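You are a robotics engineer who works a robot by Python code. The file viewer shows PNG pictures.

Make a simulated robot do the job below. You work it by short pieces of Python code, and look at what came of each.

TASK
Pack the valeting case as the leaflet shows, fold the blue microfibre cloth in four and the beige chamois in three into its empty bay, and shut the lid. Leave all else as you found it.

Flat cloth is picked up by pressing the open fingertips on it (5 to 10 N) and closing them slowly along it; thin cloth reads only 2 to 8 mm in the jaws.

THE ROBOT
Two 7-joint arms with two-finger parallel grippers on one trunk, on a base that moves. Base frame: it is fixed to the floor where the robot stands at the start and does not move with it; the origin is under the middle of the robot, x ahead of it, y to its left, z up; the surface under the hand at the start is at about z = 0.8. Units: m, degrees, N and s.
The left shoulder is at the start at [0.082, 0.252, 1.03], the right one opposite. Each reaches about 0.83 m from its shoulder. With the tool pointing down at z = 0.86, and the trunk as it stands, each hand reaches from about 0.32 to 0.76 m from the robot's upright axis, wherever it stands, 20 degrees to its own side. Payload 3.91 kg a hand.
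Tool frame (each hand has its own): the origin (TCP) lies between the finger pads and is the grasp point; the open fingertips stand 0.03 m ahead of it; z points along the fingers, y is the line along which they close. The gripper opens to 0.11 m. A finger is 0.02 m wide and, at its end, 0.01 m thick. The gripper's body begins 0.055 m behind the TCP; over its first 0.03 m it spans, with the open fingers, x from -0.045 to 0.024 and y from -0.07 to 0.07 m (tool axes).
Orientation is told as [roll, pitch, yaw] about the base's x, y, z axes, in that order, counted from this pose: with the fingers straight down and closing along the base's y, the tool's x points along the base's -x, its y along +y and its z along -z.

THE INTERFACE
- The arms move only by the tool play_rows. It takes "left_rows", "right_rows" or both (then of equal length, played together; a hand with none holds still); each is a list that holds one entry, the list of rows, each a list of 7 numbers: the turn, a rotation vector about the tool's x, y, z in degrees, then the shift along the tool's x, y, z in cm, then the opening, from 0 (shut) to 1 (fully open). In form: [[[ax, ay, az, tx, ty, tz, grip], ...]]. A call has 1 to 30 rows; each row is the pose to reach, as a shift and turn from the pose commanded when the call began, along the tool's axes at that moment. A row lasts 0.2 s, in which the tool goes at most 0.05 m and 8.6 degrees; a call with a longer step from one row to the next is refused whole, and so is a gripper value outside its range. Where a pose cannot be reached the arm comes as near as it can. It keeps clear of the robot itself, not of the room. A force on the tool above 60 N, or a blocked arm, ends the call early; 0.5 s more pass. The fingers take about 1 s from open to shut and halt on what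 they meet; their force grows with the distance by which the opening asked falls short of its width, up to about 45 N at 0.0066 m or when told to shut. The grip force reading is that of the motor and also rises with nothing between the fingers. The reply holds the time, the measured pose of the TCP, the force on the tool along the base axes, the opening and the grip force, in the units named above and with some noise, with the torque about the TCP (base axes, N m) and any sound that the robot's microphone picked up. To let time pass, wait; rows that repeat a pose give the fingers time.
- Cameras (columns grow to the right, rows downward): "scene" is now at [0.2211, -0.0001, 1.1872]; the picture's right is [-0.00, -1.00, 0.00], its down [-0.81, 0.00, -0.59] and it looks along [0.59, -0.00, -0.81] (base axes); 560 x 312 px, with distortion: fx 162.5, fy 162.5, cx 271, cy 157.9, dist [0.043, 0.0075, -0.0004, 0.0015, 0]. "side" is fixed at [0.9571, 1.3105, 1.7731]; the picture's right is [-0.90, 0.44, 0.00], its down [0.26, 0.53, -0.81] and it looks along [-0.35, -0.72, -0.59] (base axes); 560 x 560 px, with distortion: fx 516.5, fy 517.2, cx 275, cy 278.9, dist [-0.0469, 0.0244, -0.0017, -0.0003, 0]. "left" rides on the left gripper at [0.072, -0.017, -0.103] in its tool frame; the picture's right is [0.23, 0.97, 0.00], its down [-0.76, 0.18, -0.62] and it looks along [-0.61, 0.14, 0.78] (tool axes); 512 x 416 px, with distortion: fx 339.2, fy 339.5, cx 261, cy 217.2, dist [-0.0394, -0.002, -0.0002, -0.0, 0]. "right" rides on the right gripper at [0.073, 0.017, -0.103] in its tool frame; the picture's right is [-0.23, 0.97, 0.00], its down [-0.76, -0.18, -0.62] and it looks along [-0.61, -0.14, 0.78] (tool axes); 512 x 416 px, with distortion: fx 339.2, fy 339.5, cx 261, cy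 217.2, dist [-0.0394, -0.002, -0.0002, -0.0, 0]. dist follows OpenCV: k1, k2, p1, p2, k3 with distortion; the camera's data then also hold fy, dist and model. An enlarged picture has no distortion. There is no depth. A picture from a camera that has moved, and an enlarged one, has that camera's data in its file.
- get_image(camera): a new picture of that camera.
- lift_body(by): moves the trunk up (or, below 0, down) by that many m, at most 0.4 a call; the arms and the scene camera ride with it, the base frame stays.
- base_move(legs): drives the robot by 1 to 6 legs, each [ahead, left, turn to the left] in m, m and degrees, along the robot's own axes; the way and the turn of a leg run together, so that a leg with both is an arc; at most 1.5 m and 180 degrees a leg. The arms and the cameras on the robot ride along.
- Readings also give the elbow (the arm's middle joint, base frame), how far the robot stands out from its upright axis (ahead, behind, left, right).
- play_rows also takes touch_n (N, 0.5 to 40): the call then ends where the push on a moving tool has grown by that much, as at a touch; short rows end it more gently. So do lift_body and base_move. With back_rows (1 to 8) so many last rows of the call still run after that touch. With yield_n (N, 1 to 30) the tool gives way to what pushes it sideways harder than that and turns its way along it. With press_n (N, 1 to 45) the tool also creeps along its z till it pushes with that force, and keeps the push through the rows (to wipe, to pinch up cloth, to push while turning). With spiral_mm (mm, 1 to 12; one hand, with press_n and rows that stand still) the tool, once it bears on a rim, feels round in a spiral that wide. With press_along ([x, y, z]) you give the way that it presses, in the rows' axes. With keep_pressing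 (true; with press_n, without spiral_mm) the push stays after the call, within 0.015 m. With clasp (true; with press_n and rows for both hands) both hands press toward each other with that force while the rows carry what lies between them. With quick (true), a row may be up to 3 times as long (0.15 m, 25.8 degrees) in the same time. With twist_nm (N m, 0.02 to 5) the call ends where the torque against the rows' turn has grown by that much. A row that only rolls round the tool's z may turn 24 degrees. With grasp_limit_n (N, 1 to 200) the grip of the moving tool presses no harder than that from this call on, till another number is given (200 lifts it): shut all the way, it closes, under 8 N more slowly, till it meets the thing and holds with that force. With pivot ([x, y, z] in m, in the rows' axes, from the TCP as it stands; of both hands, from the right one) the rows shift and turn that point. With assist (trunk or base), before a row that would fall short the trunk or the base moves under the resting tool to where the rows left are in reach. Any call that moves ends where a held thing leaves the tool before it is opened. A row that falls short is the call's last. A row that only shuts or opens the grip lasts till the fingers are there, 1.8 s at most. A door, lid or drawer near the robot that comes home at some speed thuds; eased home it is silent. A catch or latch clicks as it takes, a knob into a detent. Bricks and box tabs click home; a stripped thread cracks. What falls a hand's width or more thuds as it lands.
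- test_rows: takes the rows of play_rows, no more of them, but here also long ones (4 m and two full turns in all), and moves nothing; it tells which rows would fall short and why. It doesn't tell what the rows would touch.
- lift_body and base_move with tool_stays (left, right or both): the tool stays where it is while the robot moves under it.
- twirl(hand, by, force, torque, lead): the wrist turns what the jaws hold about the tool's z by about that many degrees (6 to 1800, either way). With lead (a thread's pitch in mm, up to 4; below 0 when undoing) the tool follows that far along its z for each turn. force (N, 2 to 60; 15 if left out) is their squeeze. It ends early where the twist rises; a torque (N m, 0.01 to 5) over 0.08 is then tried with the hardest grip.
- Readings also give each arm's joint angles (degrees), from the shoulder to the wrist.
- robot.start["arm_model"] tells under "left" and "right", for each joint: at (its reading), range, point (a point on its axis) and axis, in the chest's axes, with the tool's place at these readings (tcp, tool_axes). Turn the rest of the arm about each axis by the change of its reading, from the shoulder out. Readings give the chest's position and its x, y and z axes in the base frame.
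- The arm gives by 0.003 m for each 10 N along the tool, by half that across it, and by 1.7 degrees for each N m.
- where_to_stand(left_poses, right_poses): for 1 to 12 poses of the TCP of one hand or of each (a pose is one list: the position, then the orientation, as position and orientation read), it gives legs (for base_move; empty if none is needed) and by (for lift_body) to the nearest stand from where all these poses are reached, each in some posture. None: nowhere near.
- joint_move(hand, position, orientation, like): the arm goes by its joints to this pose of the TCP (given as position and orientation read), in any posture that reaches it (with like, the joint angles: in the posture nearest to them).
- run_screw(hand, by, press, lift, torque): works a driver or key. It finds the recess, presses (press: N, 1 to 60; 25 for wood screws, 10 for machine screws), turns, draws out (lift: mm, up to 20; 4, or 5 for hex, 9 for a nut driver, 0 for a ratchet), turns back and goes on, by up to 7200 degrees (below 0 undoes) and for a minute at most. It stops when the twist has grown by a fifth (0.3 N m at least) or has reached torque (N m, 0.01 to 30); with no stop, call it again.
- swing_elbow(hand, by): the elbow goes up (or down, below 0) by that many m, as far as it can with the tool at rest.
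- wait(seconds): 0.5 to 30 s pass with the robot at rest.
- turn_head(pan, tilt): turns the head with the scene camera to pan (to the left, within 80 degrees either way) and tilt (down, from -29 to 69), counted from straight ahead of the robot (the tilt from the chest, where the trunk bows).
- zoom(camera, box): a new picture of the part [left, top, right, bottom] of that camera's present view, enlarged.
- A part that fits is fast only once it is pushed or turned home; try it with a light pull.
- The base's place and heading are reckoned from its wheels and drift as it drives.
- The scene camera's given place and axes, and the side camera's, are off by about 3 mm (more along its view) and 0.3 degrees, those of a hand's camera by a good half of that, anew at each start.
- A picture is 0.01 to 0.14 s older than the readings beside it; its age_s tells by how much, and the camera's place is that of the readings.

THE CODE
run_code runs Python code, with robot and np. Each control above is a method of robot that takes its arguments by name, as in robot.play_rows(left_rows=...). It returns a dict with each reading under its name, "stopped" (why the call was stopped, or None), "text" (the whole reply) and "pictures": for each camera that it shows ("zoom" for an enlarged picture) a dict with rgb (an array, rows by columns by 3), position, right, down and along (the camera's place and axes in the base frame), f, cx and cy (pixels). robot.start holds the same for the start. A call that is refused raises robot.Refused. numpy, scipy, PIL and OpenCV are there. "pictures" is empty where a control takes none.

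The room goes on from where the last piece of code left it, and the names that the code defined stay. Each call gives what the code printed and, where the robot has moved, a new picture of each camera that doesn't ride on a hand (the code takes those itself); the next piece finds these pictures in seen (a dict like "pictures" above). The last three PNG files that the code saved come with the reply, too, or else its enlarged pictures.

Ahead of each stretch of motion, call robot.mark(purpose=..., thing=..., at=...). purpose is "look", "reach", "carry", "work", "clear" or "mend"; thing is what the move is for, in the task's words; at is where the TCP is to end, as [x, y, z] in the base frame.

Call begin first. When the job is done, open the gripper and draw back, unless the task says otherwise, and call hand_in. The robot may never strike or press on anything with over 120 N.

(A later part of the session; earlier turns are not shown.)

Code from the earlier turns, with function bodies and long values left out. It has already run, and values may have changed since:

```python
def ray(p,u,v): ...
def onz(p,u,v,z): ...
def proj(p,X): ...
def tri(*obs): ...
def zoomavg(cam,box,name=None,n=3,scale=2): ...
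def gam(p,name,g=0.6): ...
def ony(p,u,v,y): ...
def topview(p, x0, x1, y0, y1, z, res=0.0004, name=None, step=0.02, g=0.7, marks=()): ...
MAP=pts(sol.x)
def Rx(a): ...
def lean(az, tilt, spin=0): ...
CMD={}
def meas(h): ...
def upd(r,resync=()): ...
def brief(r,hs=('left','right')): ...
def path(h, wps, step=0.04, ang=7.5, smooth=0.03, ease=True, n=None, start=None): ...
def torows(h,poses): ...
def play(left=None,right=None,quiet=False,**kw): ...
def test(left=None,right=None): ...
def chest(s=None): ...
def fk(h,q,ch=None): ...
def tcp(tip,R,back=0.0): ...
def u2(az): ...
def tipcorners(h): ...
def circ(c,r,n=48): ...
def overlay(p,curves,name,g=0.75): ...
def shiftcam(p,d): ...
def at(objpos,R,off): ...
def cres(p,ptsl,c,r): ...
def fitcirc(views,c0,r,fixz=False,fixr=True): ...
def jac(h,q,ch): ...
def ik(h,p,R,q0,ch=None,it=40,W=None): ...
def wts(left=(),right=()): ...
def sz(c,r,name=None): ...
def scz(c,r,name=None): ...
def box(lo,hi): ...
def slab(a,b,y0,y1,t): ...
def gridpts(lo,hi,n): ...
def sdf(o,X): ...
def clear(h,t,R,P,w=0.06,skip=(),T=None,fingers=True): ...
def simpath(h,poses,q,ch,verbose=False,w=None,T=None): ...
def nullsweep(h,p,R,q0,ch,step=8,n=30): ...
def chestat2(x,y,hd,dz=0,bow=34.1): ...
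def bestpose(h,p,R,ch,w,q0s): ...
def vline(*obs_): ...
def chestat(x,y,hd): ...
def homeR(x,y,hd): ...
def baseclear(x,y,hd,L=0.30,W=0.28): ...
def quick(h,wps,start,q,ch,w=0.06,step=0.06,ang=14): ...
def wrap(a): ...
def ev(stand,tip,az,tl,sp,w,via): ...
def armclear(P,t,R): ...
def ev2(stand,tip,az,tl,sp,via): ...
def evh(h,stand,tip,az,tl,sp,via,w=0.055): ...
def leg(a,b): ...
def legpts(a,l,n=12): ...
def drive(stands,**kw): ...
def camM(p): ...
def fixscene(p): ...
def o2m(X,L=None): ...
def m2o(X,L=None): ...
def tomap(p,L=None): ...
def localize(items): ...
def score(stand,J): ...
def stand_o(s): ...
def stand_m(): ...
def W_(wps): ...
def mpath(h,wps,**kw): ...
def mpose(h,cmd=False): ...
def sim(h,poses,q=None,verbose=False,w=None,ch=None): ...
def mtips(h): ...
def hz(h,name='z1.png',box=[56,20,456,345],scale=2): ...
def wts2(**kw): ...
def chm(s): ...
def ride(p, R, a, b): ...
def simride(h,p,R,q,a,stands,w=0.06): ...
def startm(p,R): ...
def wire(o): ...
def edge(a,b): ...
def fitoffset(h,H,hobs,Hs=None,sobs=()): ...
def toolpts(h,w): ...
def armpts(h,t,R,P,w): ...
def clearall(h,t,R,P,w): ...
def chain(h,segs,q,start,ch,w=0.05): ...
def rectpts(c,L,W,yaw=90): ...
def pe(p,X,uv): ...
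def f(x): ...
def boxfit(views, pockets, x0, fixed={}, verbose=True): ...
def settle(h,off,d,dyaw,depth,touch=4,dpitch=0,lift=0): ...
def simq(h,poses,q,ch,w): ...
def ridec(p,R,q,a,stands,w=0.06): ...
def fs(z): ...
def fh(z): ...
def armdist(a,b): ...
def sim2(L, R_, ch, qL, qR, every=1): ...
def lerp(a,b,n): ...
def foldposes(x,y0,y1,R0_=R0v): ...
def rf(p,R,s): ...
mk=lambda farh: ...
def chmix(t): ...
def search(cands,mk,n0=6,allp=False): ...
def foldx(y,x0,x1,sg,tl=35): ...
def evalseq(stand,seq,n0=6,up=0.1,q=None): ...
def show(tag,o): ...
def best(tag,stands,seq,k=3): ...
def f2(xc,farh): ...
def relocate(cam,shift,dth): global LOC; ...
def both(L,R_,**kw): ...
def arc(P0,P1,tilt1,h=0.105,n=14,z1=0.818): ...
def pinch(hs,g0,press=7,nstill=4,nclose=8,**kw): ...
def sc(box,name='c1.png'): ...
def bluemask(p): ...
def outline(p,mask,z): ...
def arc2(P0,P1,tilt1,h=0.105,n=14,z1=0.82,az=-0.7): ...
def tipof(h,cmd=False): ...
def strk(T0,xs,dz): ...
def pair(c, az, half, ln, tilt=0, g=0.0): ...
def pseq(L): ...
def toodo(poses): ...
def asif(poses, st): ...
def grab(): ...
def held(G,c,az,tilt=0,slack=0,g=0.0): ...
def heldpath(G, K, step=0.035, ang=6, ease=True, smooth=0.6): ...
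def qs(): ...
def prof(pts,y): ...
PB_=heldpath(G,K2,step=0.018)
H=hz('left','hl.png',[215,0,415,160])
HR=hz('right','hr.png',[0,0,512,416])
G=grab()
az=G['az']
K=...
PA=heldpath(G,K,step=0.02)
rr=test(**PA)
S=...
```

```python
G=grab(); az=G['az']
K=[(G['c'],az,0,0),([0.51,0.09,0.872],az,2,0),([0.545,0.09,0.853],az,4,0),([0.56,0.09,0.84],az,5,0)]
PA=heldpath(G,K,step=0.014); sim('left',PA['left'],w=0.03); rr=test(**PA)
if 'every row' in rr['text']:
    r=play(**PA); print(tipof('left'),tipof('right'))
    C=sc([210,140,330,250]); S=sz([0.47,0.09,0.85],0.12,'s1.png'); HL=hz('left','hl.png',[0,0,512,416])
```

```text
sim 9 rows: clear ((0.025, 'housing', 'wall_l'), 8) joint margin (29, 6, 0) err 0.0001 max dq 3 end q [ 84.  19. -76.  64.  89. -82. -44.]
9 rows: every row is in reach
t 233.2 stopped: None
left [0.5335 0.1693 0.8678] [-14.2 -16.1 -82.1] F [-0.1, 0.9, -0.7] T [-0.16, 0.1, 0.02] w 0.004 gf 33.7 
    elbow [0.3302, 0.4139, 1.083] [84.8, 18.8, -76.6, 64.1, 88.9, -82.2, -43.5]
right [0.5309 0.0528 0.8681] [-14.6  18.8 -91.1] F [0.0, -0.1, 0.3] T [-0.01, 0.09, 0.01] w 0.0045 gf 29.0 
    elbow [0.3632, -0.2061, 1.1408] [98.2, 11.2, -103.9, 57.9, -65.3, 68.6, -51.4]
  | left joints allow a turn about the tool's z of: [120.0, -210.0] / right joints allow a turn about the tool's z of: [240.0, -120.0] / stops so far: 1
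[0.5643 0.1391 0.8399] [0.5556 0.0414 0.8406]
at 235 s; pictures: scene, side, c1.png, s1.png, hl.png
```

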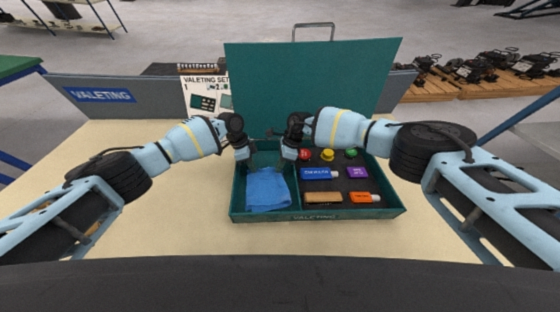

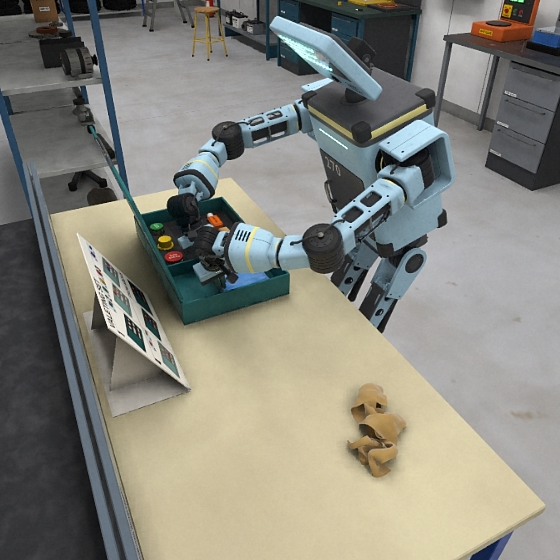

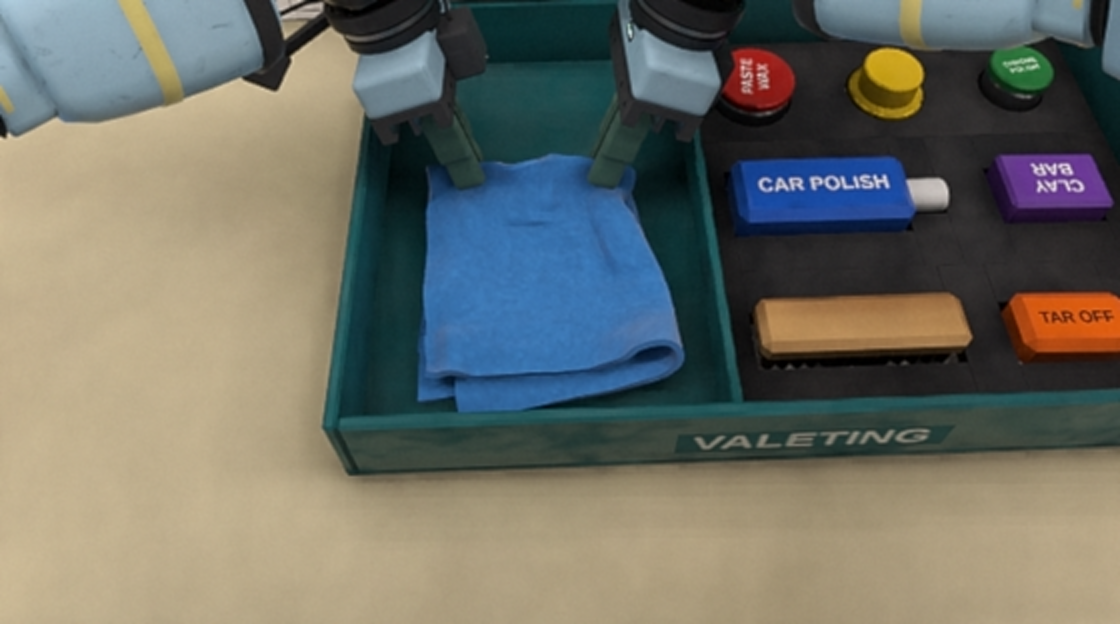

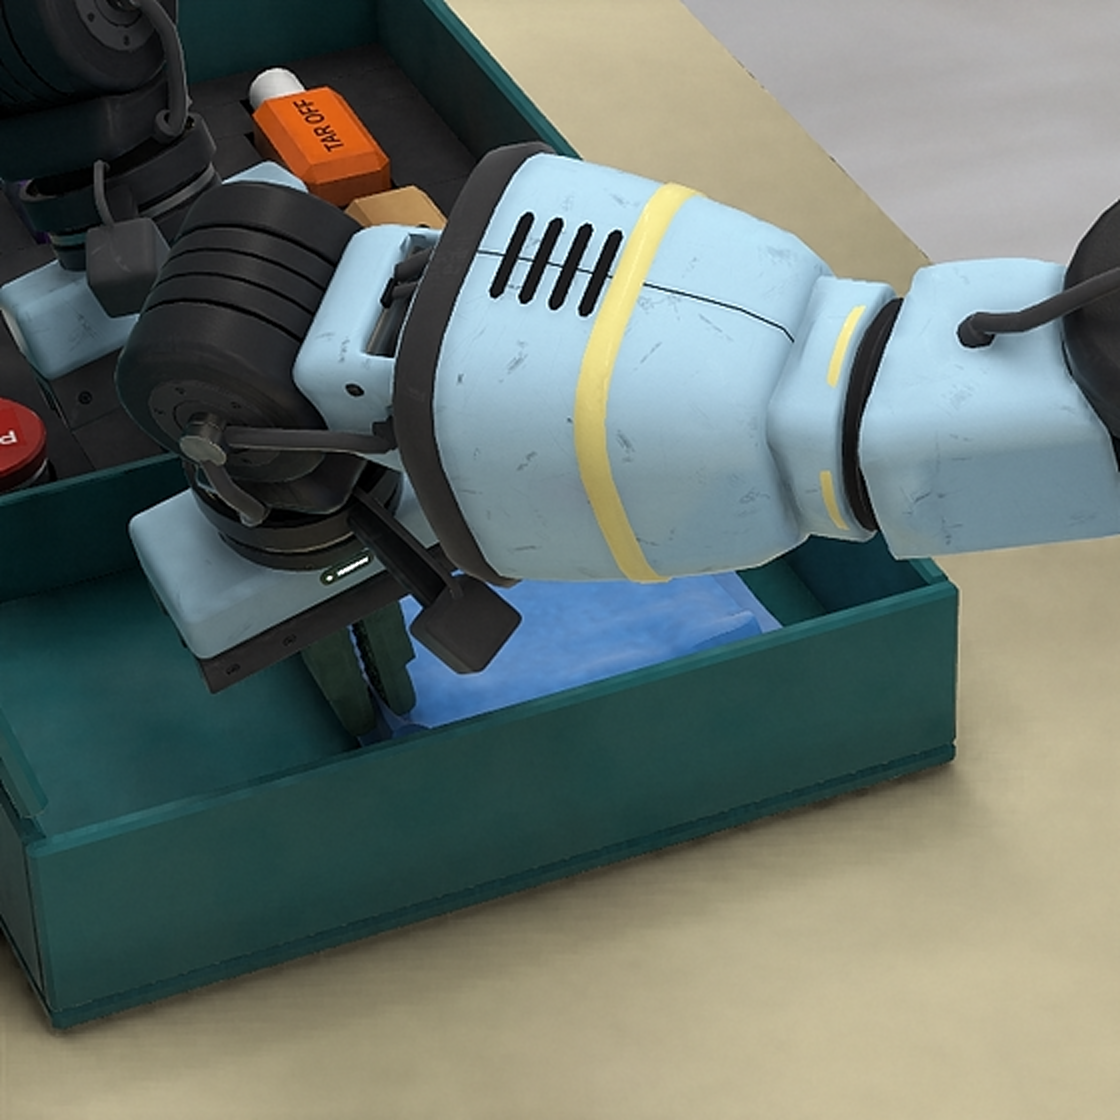

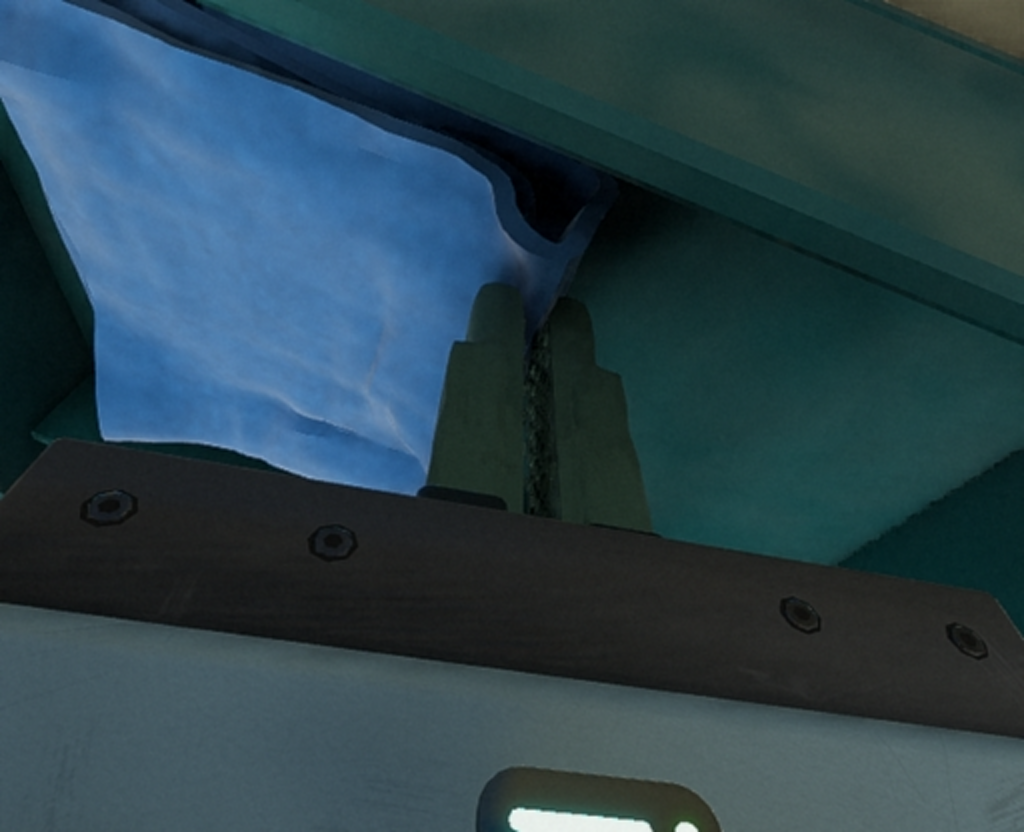

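```python
W={}
for h,s in(('left',1),('right',-1)):
    t=tipof(h,True); R=mpose(h,True)[1]; R2=lean(-90,10*s)
    W[h]=[(tcp(t+[0.003,0,0.001],R),R,0.15),(tcp(t+[0.010,0,0.006],R),R,0.3),(tcp(t+[0.018,0.003*s,0.02],R),R,0.36),(tcp(t+[0.02,0.010*s,0.045],R),R,0.4),(tcp(t+[0.012,0.025*s,0.08],R),R,0.4)]
    W[h]=toodo(W[h]); W[h]+=mpath(h,[(tcp([0.52,0.09+0.13*s,0.97],R2),R2,0.4)],start=W[h][-1][:2],ease=True); W[h]=[(p,R,g if i<5 else 0.4) for i,(p,R,g) in enumerate(W[h])]
    sim(h,W[h])
rr=test(**W)
if 'every row' in rr['text']:
    robot.mark(purpose='clear',thing='blue microfibre cloth',at=list(map(float,W['right'][-1][0])))
    r=play(**W)
    C=sc([225,150,310,225]); S=sz([0.49,0.09,0.83],0.11,'s1.png'); topview(C,0.37,0.63,-0.03,0.21,0.818,0.0003,'t2.png');
```

```text
sim 9 rows: clear ((0.025, 'housing', 'wall_l'), 0) joint margin (25, 6, 4) err 0.0001 max dq 12 end q [ 94.  40. -74. 102.  85. -90. -27.]
sim 9 rows: clear ((0.036, 'finger', 'divider'), 0) joint margin (33, 2, 2) err 0.0001 max dq 11 end q [ 119.   31. -108.   96.  -77.   68.  -31.]
9 rows: every row is in reach
t 237.0 stopped: None
left [0.4781 0.2446 0.9998] [  0.  -10.3 -86.9] F [0.4, 0.4, -0.6] T [-0.06, 0.05, -0.01] w 0.0435 gf 0.1 
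    elbow [0.2962, 0.526, 1.147] [94.0, 40.0, -74.4, 102.3, 85.2, -89.2, -27.2]
right [ 0.4921 -0.026   0.9999] [  0.   10.1 -87.4] F [0.0, -0.2, -0.1] T [0.02, -0.01, 0.0] w 0.0444 gf 0.0 
    elbow [0.3351, -0.3152, 1.255] [119.4, 30.8, -108.5, 96.5, -76.7, 67.5, -30.3]
  | left joints allow a turn about the tool's z of: [140.0, -200.0] / right joints allow a turn about the tool's z of: [220.0, -140.0] / stops so far: 1
at 237 s; pictures: scene, side, c1.png, s1.png, t2.png
```

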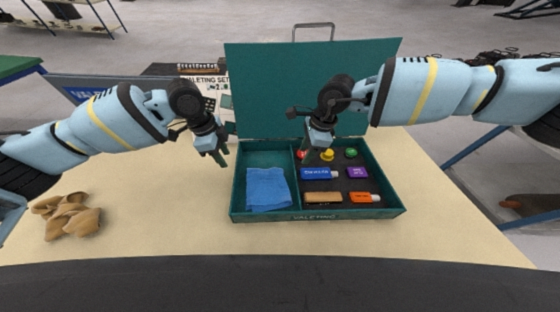

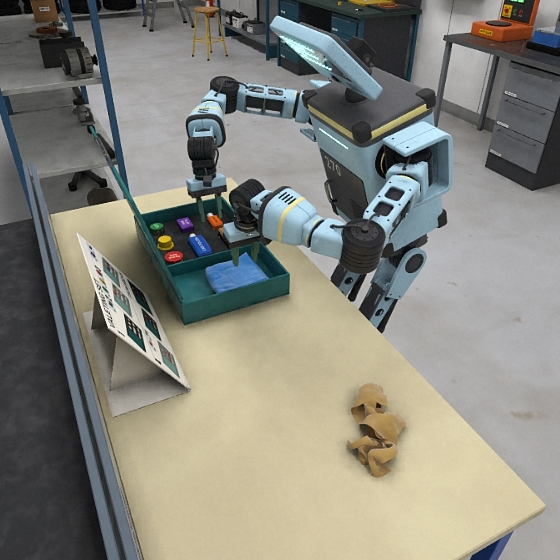

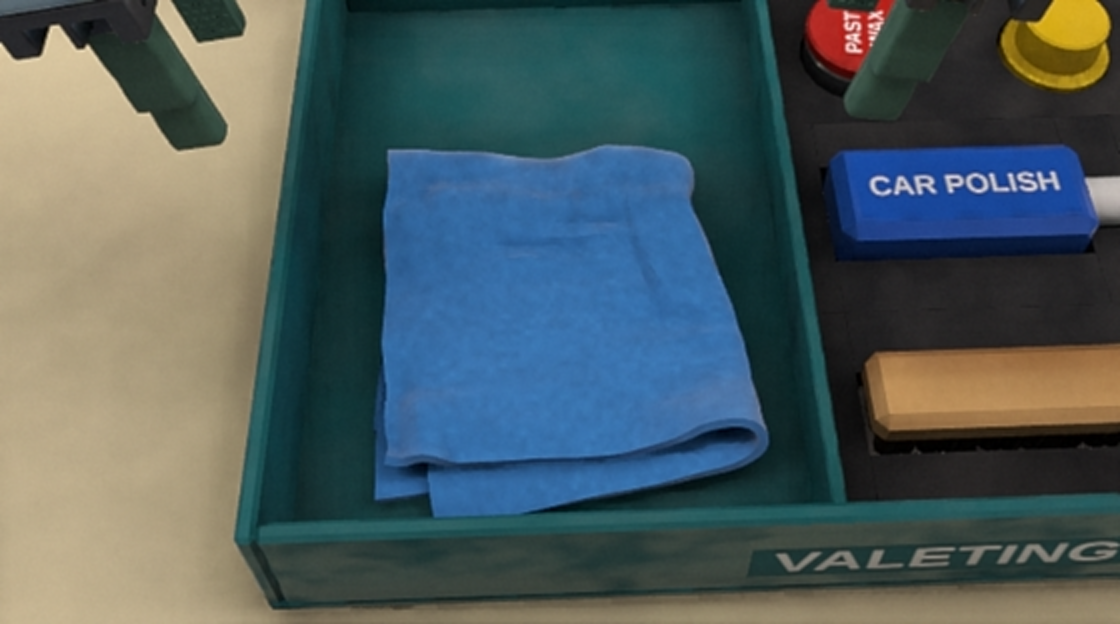

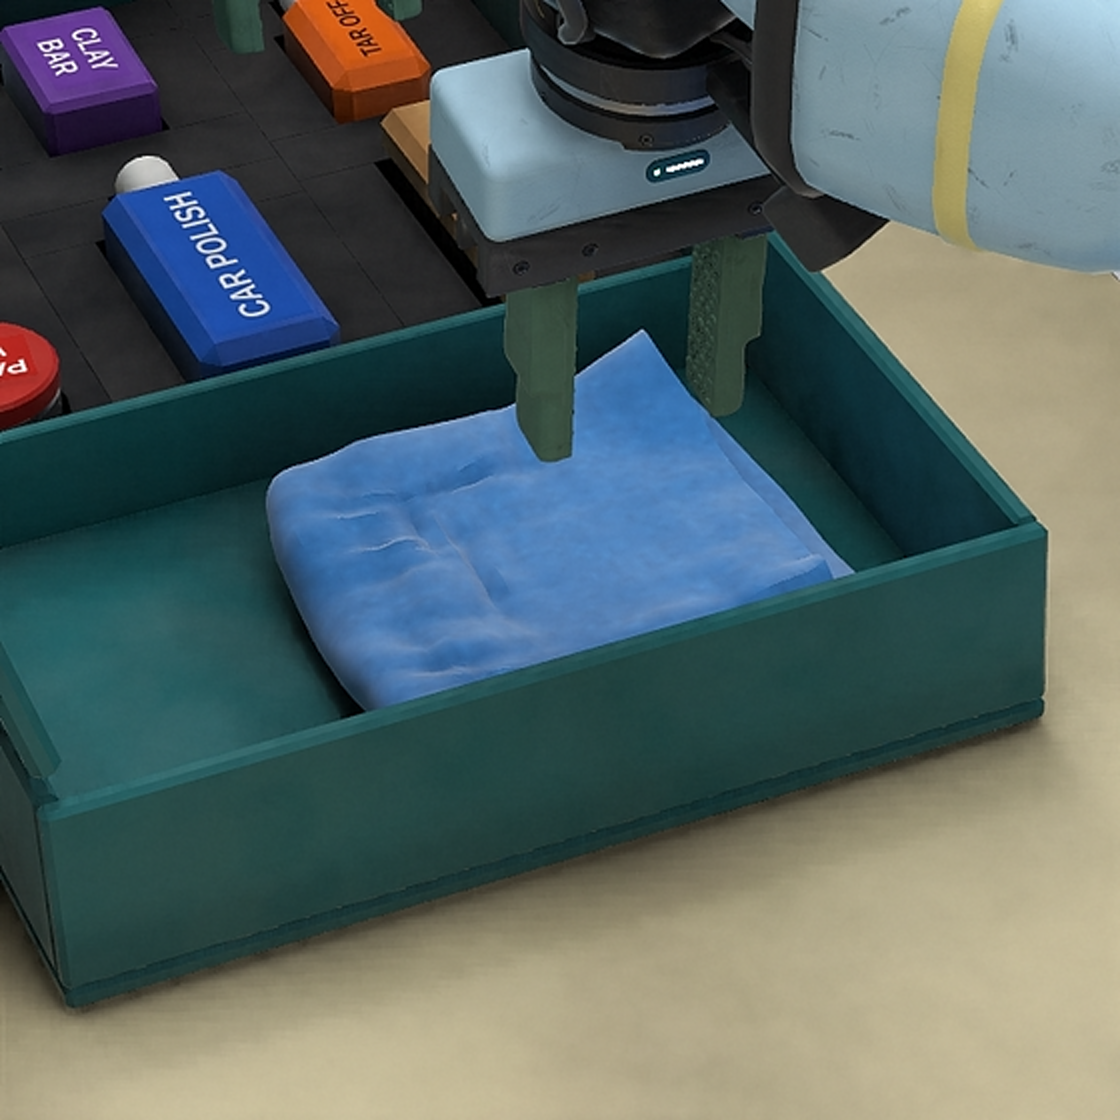

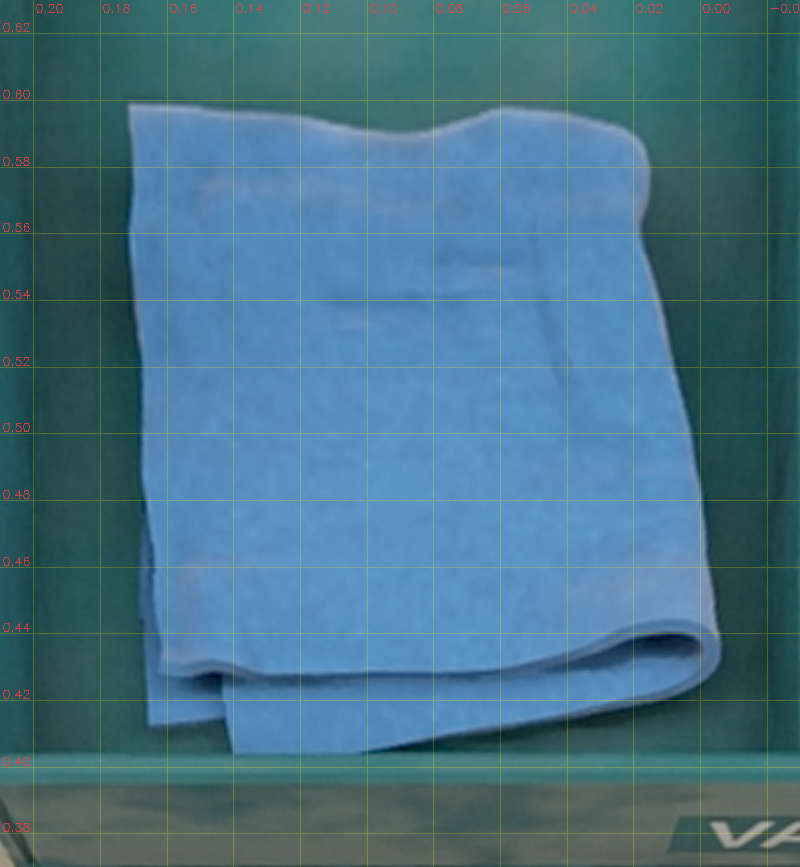

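```python
CA=sc([22,182,112,250],'c1.png'); gam(CA,'c1.png',0.75)
SA=sz([0.42,0.69,0.825],0.06,'s1.png'); gam(SA,'s1.png',0.75)
SB=sz([0.45,0.81,0.825],0.06,'s2.png'); gam(SB,'s2.png',0.75)
```

```text
at 237 s; pictures: c1.png, s1.png, s2.png
```

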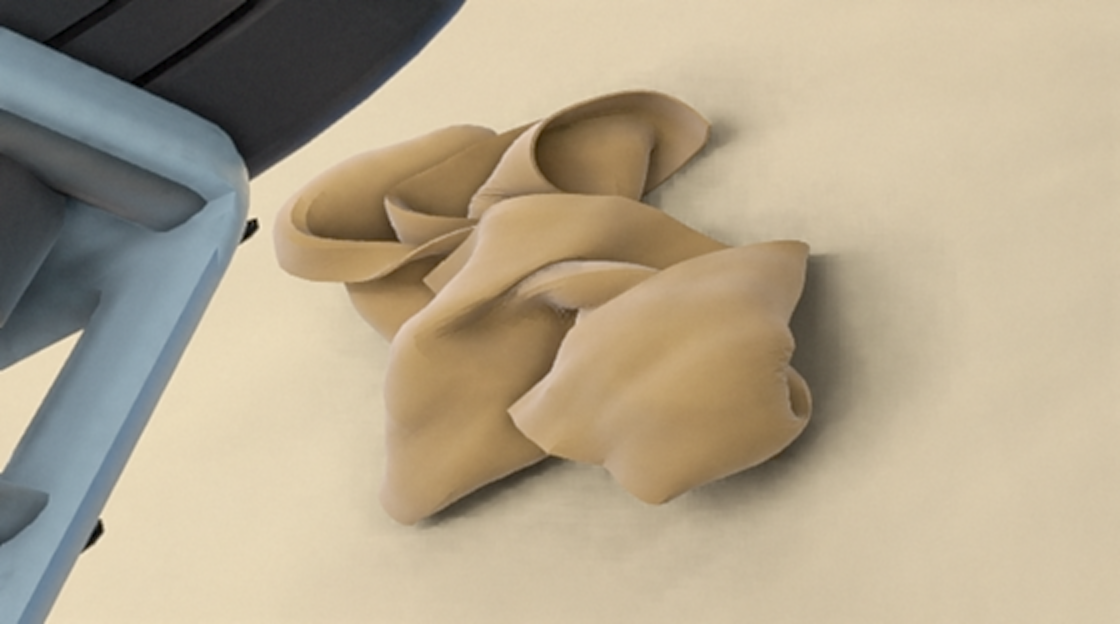

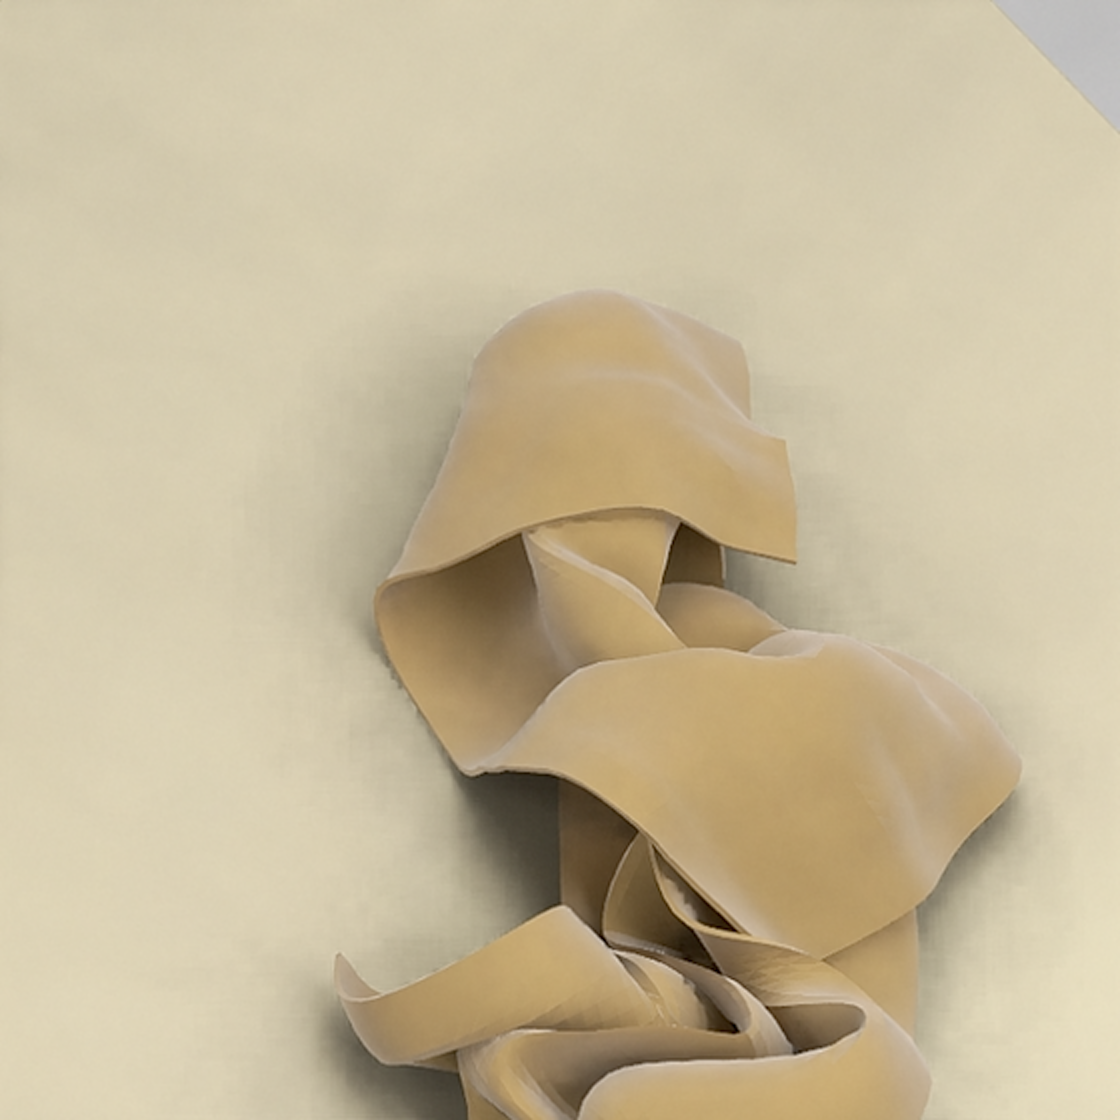

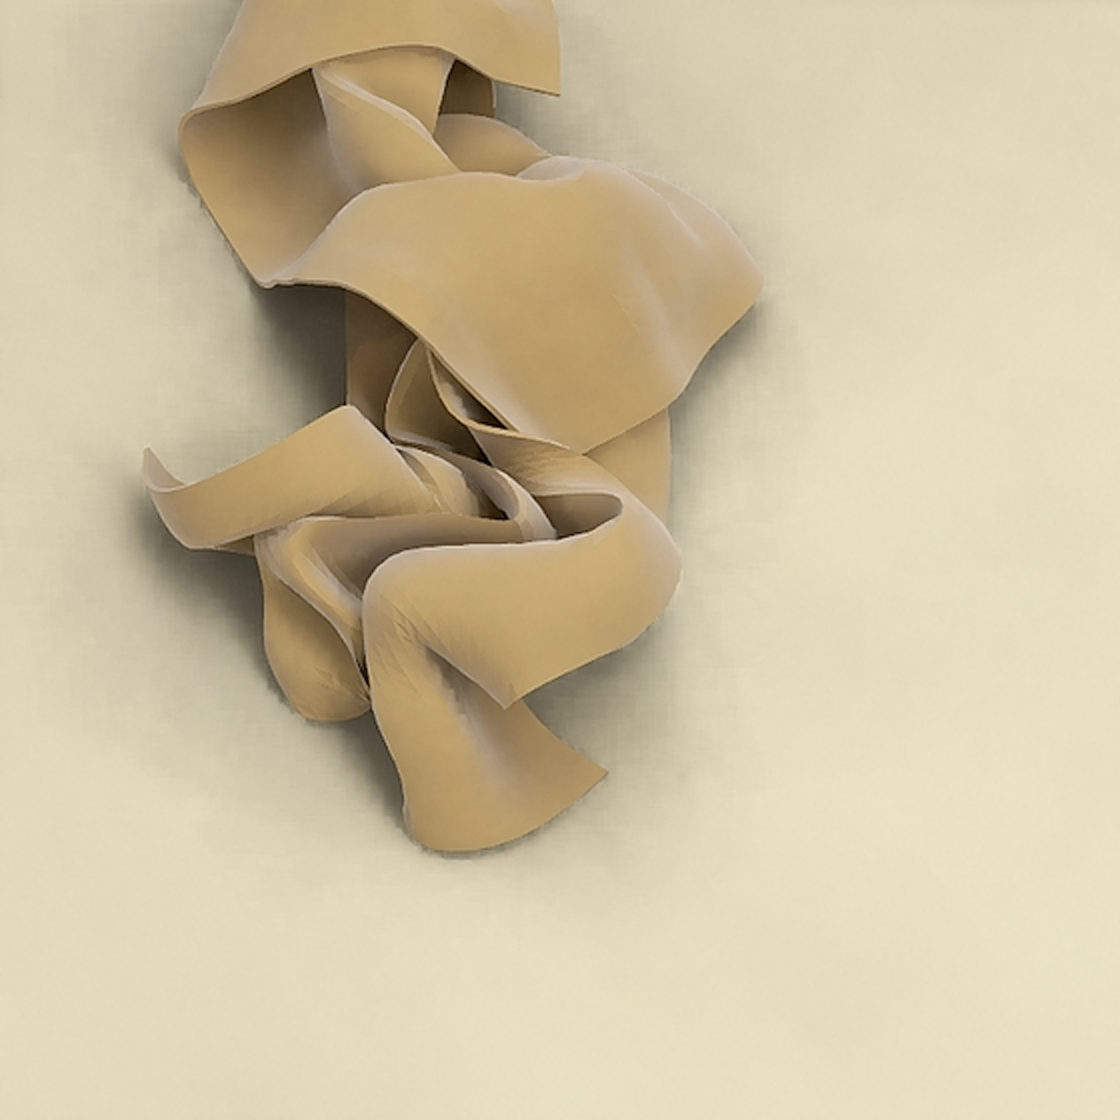

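```python
print(tri((SA,796,562),(CA,508,410)),tri((SA,822,958),(CA,425,282)),tri((SB,147,450),(CA,709,122)))
robot.mark(purpose='reach',thing='beige chamois',at=list(map(float,m2o([0.35,0.68,0.85]))))
r=drive([stand_o((-0.08,0.72,0))]); print(np.round(stand_m(),3)); brief(r)
C0=fixscene(zoomavg('scene',[215,140,325,220],'c1.png',scale=2)); gam(C0,'c1.png',0.75)
HL=hz('left','hl.png',[0,0,512,416]); gam(HL,'hl.png',0.75)
CW=fixscene(zoomavg('scene',[330,120,520,230],'c2.png',scale=2))
```

```text
(array([0.382 , 0.7179, 0.8312]), [0.0007, 0.0007]) (array([0.4319, 0.7926, 0.8243]), [0.0015, 0.0015]) (array([0.505 , 0.7445, 0.8103]), [0.0002, 0.0002])
[[-0.119, 0.634, 2.205]] -> [-0.147, 0.7045, 3.0] None t 243.1
[-0.082  0.717  0.095]
t 243.1 stopped: None
left [0.3315 0.8919 1.    ] [ -0.1  -9.8 -84.5] F [0.2, 0.2, -0.1] T [-0.05, 0.03, -0.01] w 0.0435 gf 0.1 
    elbow [0.1379, 1.1639, 1.1481] [94.2, 39.7, -74.6, 102.0, 85.1, -89.5, -27.2]
right [0.3568 0.623  1.    ] [ -0.1  10.1 -84.9] F [0.3, -0.3, -0.4] T [0.03, 0.04, 0.01] w 0.0444 gf 0.0 
    elbow [0.2129, 0.3281, 1.255] [119.3, 30.6, -108.5, 96.4, -76.5, 67.6, -30.5]
  | stops so far: 1
at 243 s; pictures: scene, side, c1.png, hl.png, c2.png
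```

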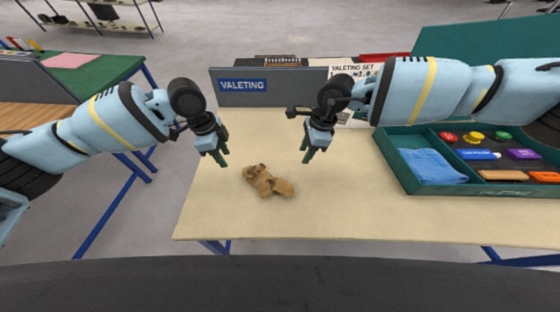

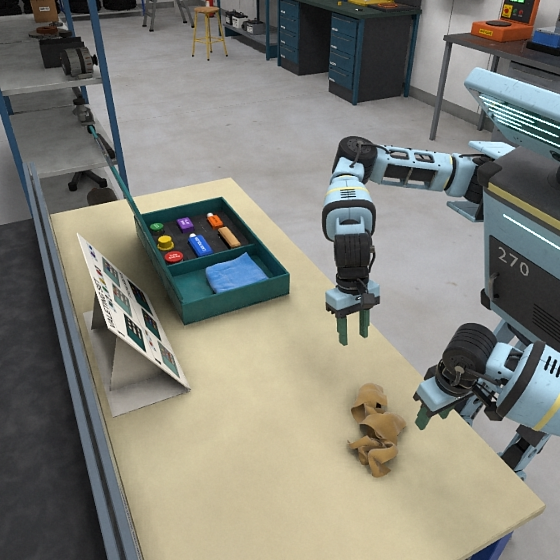

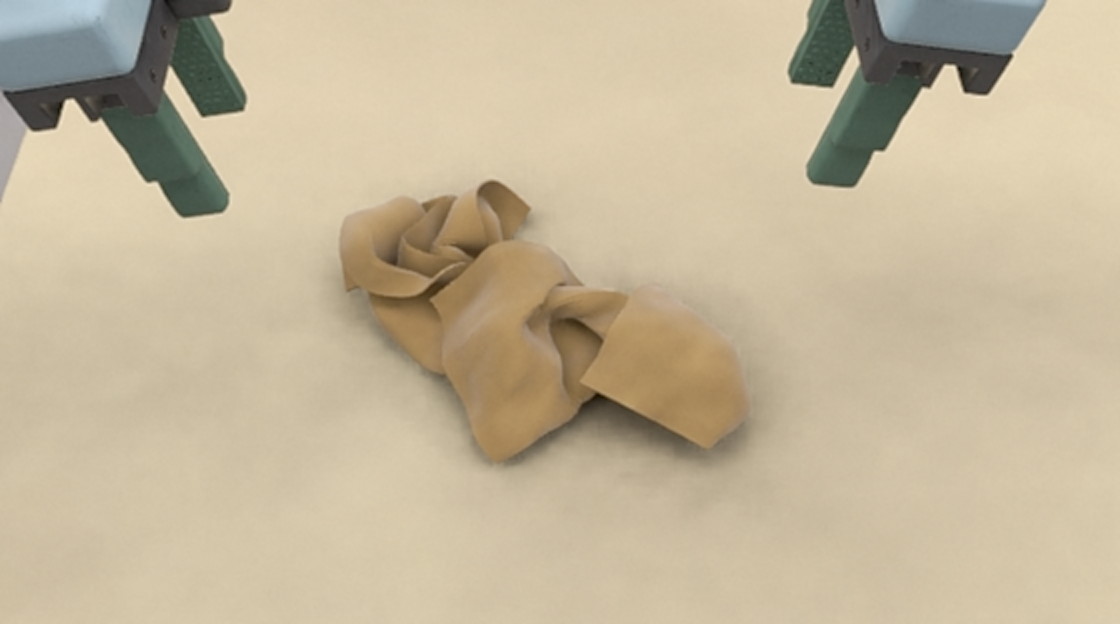

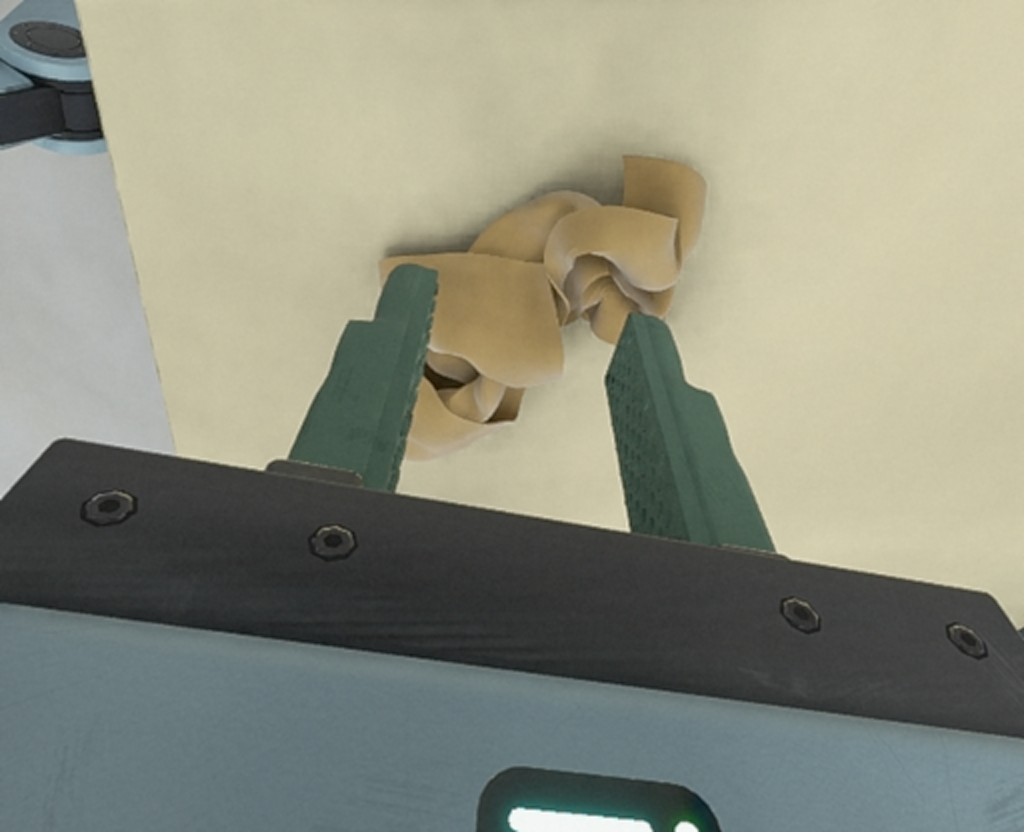

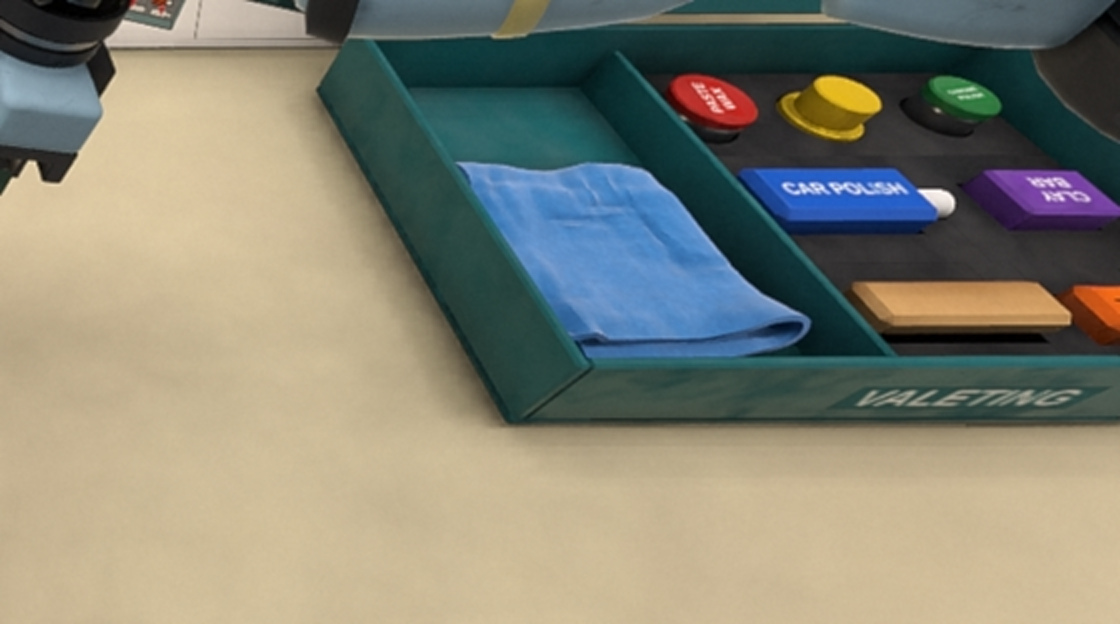

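```python
A3=np.array([0.382,0.7179,0.8312]); B3=np.array([0.4319,0.7926,0.8243]); D3=np.array([0.505,0.7445,0.8103])
LOC=localize([(C0,(580,382),A3),(C0,(431,298),B3),(C0,(530,207),D3),(CW,(513,424),MAP['c_nlb']),(CW,(588,364),MAP['c_nlt'])]); print(np.round(stand_m(),3))
CB=sc([240,158,300,202],'c1.png'); gam(CB,'c1.png',0.8)
HL=hz('left','hl.png',[170,60,380,240]); gam(HL,'hl.png',0.8)
```

```text
LOC [ 0.0246  0.01   -3.5038] res [-0.0008  0.001   0.0025  0.0031 -0.0012  0.0015 -0.001  -0.0029  0.0006 -0.0027]
[-0.079  0.722 -0.504]
at 243 s; pictures: c1.png, hl.png
```

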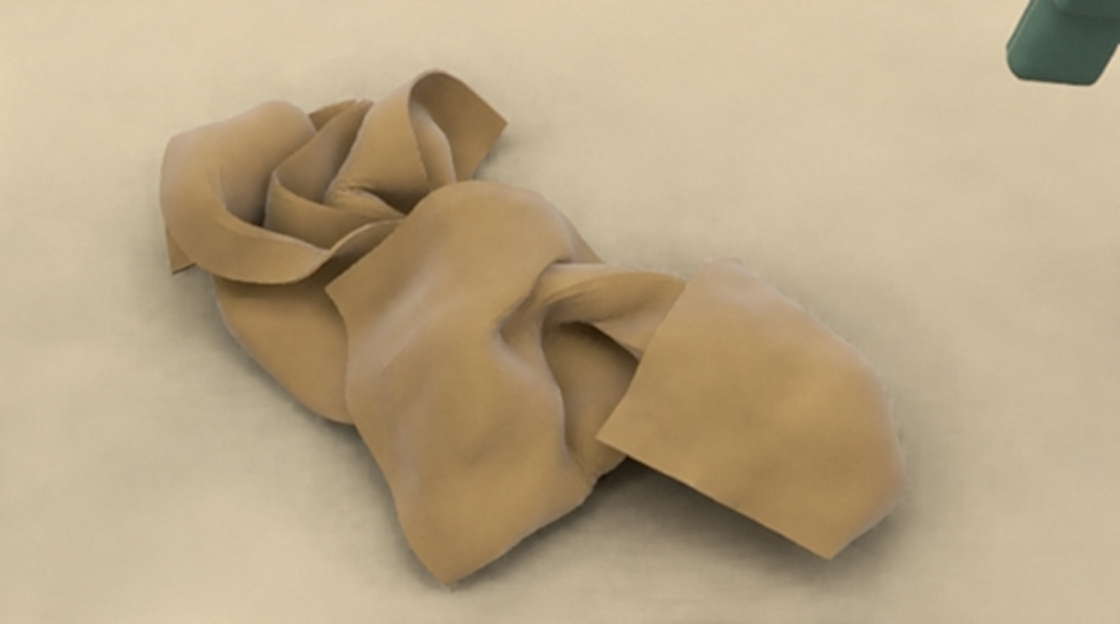

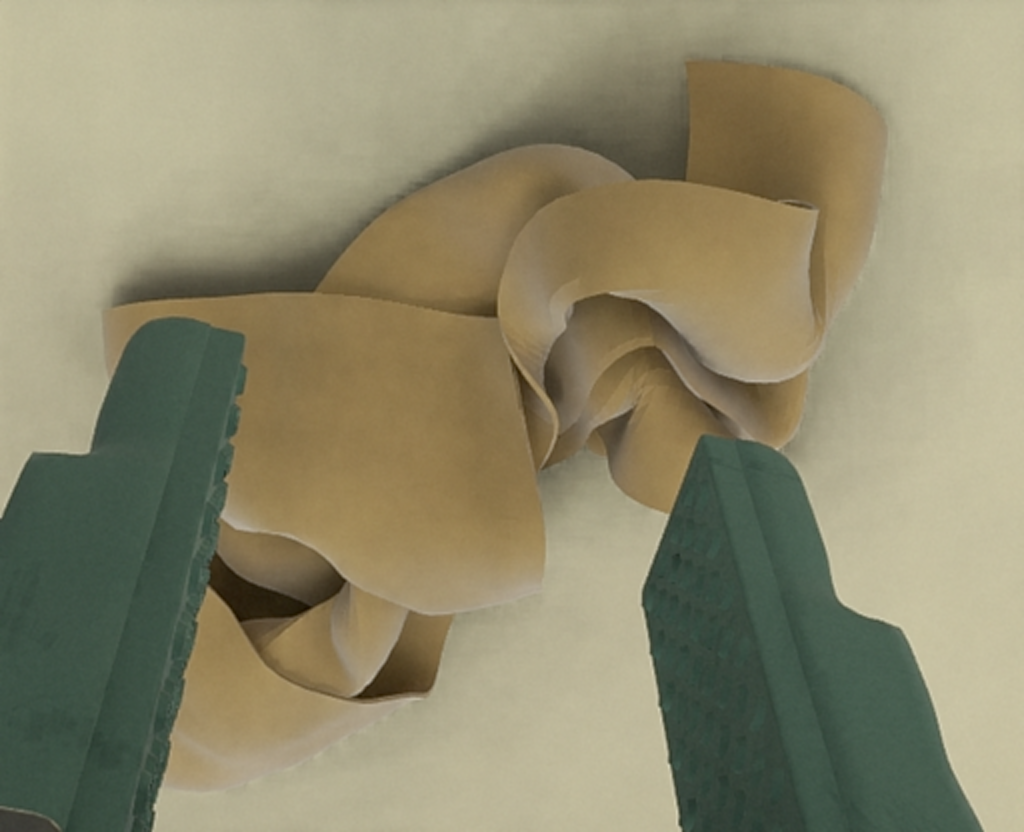

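```python
def dens(P,n=20):
    P=np.array(P,float); return np.vstack([np.linspace(a,b,n,endpoint=False) for a,b in zip(P,P[1:])]+[P[-1:]])
def match(p1,pts1,p2,poly2):
    D=dens(poly2); out=[]
    for uv in pts1:
        c=[tri((p1,*uv),(p2,*w)) for w in D]; i=int(np.argmin([x[1][0] for x in c] if 0 else [np.linalg.norm(np.cross(x[0]-ray(p1,*uv)[0],ray(p1,*uv)[1])) for x in c])); out.append(np.r_[c[i][0],c[i][1][0]])
    return np.array(out)
np.set_printoptions(suppress=True,precision=4)
eA=match(SA,[(796,562),(720,542),(680,516),(640,508),(580,514),(520,533),(450,566),(385,585)],CB,[(597,437),(620,400),(640,355),(665,315),(690,280),(710,262),(735,260)]); print(eA)
eA2=match(SA,[(796,562),(795,500),(786,440),(750,420),(745,345)],CB,[(597,437),(690,485),(780,535),(830,560)]); print(eA2)
eB=match(SA,[(822,958),(750,935),(700,890),(650,840),(610,808),(560,778),(510,770),(465,772)],CB,[(326,288),(365,260),(400,228),(430,195),(470,181),(520,188),(560,215),(600,260)]); print(eB)
eB2=match(SA,[(822,958),(870,930),(915,905),(945,870),(985,820),(1020,775)],CB,[(326,288),(347,330),(347,400),(385,470),(400,530),(450,585)]); print(eB2)
E=np.vstack([eA[:,:3],eB[::-1,:3]]); print(np.linalg.norm(np.diff(E,axis=0),axis=1).sum())
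print('C',tri((SB,606,772),(CB,172,273)),tri((SB,606,772),(HL,688,62)),'D',tri((SB,147,450),(CB,507,122)))
```

```text
[[0.3829 0.7177 0.8314 0.0001]
 [0.3962 0.7098 0.8359 0.    ]
 [0.4033 0.7051 0.8423 0.    ]
 [0.4101 0.7008 0.8436 0.0001]
 [0.4203 0.6953 0.8413 0.0001]
 [0.4306 0.6902 0.8356 0.0001]
 [0.4418 0.6841 0.8248 0.0001]
 [0.4502 0.6764 0.8141 0.0012]]
[[0.3813 0.7161 0.8288 0.0001]
 [0.3735 0.7049 0.8313 0.0002]
 [0.3653 0.6905 0.8304 0.0001]
 [0.362  0.6757 0.8198 0.0001]
 [0.3516 0.6592 0.8209 0.0001]]
[[0.4321 0.7947 0.8272 0.    ]
 [0.4411 0.7846 0.8272 0.0001]
 [0.4469 0.7755 0.8332 0.0001]
 [0.4532 0.7664 0.8412 0.0001]
 [0.4564 0.7578 0.8424 0.    ]
 [0.4589 0.7454 0.8385 0.0001]
 [0.46   0.7323 0.8264 0.    ]
 [0.4565 0.7163 0.8045 0.0009]]
[[0.4319 0.795  0.8271 0.0003]
 [0.4151 0.7888 0.8185 0.0001]
 [0.4044 0.7882 0.8192 0.    ]
 [0.3977 0.7874 0.8249 0.    ]
 [0.3777 0.7759 0.8151 0.    ]
 [0.3689 0.7738 0.8215 0.    ]]
0.24060867397532373
C (array([0.457 , 0.8448, 0.7977]), [0.0012, 0.0012]) (array([0.4583, 0.8453, 0.799 ]), [0.001, 0.001]) D (array([0.5045, 0.7447, 0.8093]), [0.0009, 0.0009])
at 243 s; pictures: none, as the robot has not moved
```

```python
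def simr(h,pp,w=None,verbose=False): return sim(h,pp,w=w,verbose=verbose)
RA=lean(-62,48,90); print(RA)
PA3=np.array([0.388,0.6955,0.830])
pp=mpath('left',[(tcp(PA3+[0,0.01,0.03],RA,0.06),RA,0.37),(tcp(PA3,RA,0.035),RA,0.37)])
q=sim('left',pp,verbose=True)
pin=mpath('left',[(tcp(PA3,RA),RA,0.37)],start=pp[-1][:2],step=0.01)
RH=lean(-90,10,0)
up=mpath('left',[(tcp(PA3+[0,0,0.08],RA),RA),(tcp([0.40,0.78,1.15],lean(-60,25,60)),lean(-60,25,60))],start=pin[-1][:2])
q=sim('left',pin+up,q=q); rr=test(left=pp+pin+up)
R_=[(CMD['right'][0],CMD['right'][1],0.4)]*len(pp+pin+up); show('',sim2(pp+pin+up,R_,chest(),*qs()))
```

```text
[[-0.8829 -0.3141  0.3489]
 [-0.4695  0.5908 -0.6562]
 [-0.     -0.7431 -0.6691]]
0 [0.408 0.876 0.997] (0.244, 'housing', 'table') 0.0002 [ 93.  40. -74. 102.  86. -89. -23.] [0.23 1.16 1.14]
1 [0.405 0.869 0.992] (0.235, 'housing', 'table') 0.0 [ 92.  40. -73. 102.  87. -87. -17.] [0.23 1.16 1.14]
2 [0.402 0.862 0.988] (0.226, 'housing', 'table') 0.0 [ 90.  40. -72. 102.  88. -85. -11.] [0.23 1.17 1.13]
3 [0.398 0.855 0.983] (0.217, 'housing', 'table') 0.0 [ 89.  40. -72. 103.  88. -82.  -5.] [0.22 1.17 1.12]
4 [0.395 0.848 0.978] (0.208, 'housing', 'table') 0.0 [ 87.  41. -71. 104.  88. -80.   1.] [0.22 1.17 1.12]
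5 [0.392 0.841 0.973] (0.198, 'housing', 'table') 0.0 [ 85.  41. -70. 104.  88. -77.   8.] [0.22 1.17 1.11]
6 [0.389 0.834 0.968] (0.189, 'housing', 'table') 0.0 [ 83.  42. -70. 106.  87. -74.  14.] [0.21 1.17 1.1 ]
7 [0.386 0.827 0.964] (0.18, 'housing', 'table') 0.0 [ 82.  42. -69. 107.  86. -71.  21.] [0.21 1.18 1.1 ]
8 [0.382 0.82  0.959] (0.171, 'housing', 'table') 0.0 [ 80.  42. -69. 108.  85. -67.  28.] [0.2  1.18 1.09]
9 [0.379 0.813 0.954] (0.162, 'housing', 'table') 0.0 [ 78.  43. -69. 110.  83. -64.  36.] [0.2  1.18 1.08]
10 [0.376 0.806 0.949] (0.154, 'housing', 'table') 0.0 [ 76.  43. -68. 111.  80. -61.  43.] [0.19 1.18 1.08]
11 [0.373 0.799 0.944] (0.146, 'housing', 'table') 0.0 [ 74.  43. -68. 113.  77. -58.  52.] [0.19 1.18 1.07]
12 [0.37  0.792 0.94 ] (0.138, 'housing', 'table') 0.0 [ 72.  43. -68. 114.  73. -55.  61.] [0.18 1.18 1.06]
13 [0.366 0.786 0.935] (0.131, 'housing', 'table') 0.0 [ 69.  43. -67. 116.  67. -53.  70.] [0.18 1.18 1.05]
14 [0.363 0.779 0.93 ] (0.125, 'housing', 'table') 0.0 [ 67.  42. -67. 117.  62. -52.  79.] [0.17 1.18 1.04]
15 [0.36  0.772 0.925] (0.119, 'housing', 'table') 0.0 [ 64.  41. -65. 119.  55. -52.  89.] [0.16 1.17 1.03]
16 [0.359 0.762 0.914] (0.107, 'housing', 'table') 0.0 [ 61.  39. -65. 118.  49. -51.  96.] [0.16 1.16 1.01]
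17 [0.363 0.746 0.888] (0.081, 'housing', 'table') 0.0 [ 58.  36. -66. 114.  45. -49.  97.] [0.16 1.15 1.  ]
18 [0.365 0.738 0.873] (0.066, 'housing', 'table') 0.0 [ 58.  34. -67. 112.  44. -48.  97.] [0.16 1.14 0.99]
sim 19 rows: clear ((0.066, 'housing', 'table'), 18) joint margin (25, 4, 15) err 0.0002 max dq 10 end q [ 58.  34. -67. 112.  44. -48.  97.]
sim 15 rows: clear ((0.043, 'housing', 'table'), 4) joint margin (20, 6, 14) err 0.0001 max dq 7 end q [103.  29. -58. 107.  87. -95.  75.]
34 rows: every row is in reach
 0.0002 (20, 'left', 6, 33) (0.039, 'finger', 'cam', 30) [103, 29, -58, 107, 87, -95, 75] [119, 31, -109, 96, -77, 68, -30]
at 243 s; pictures: scene, side
```

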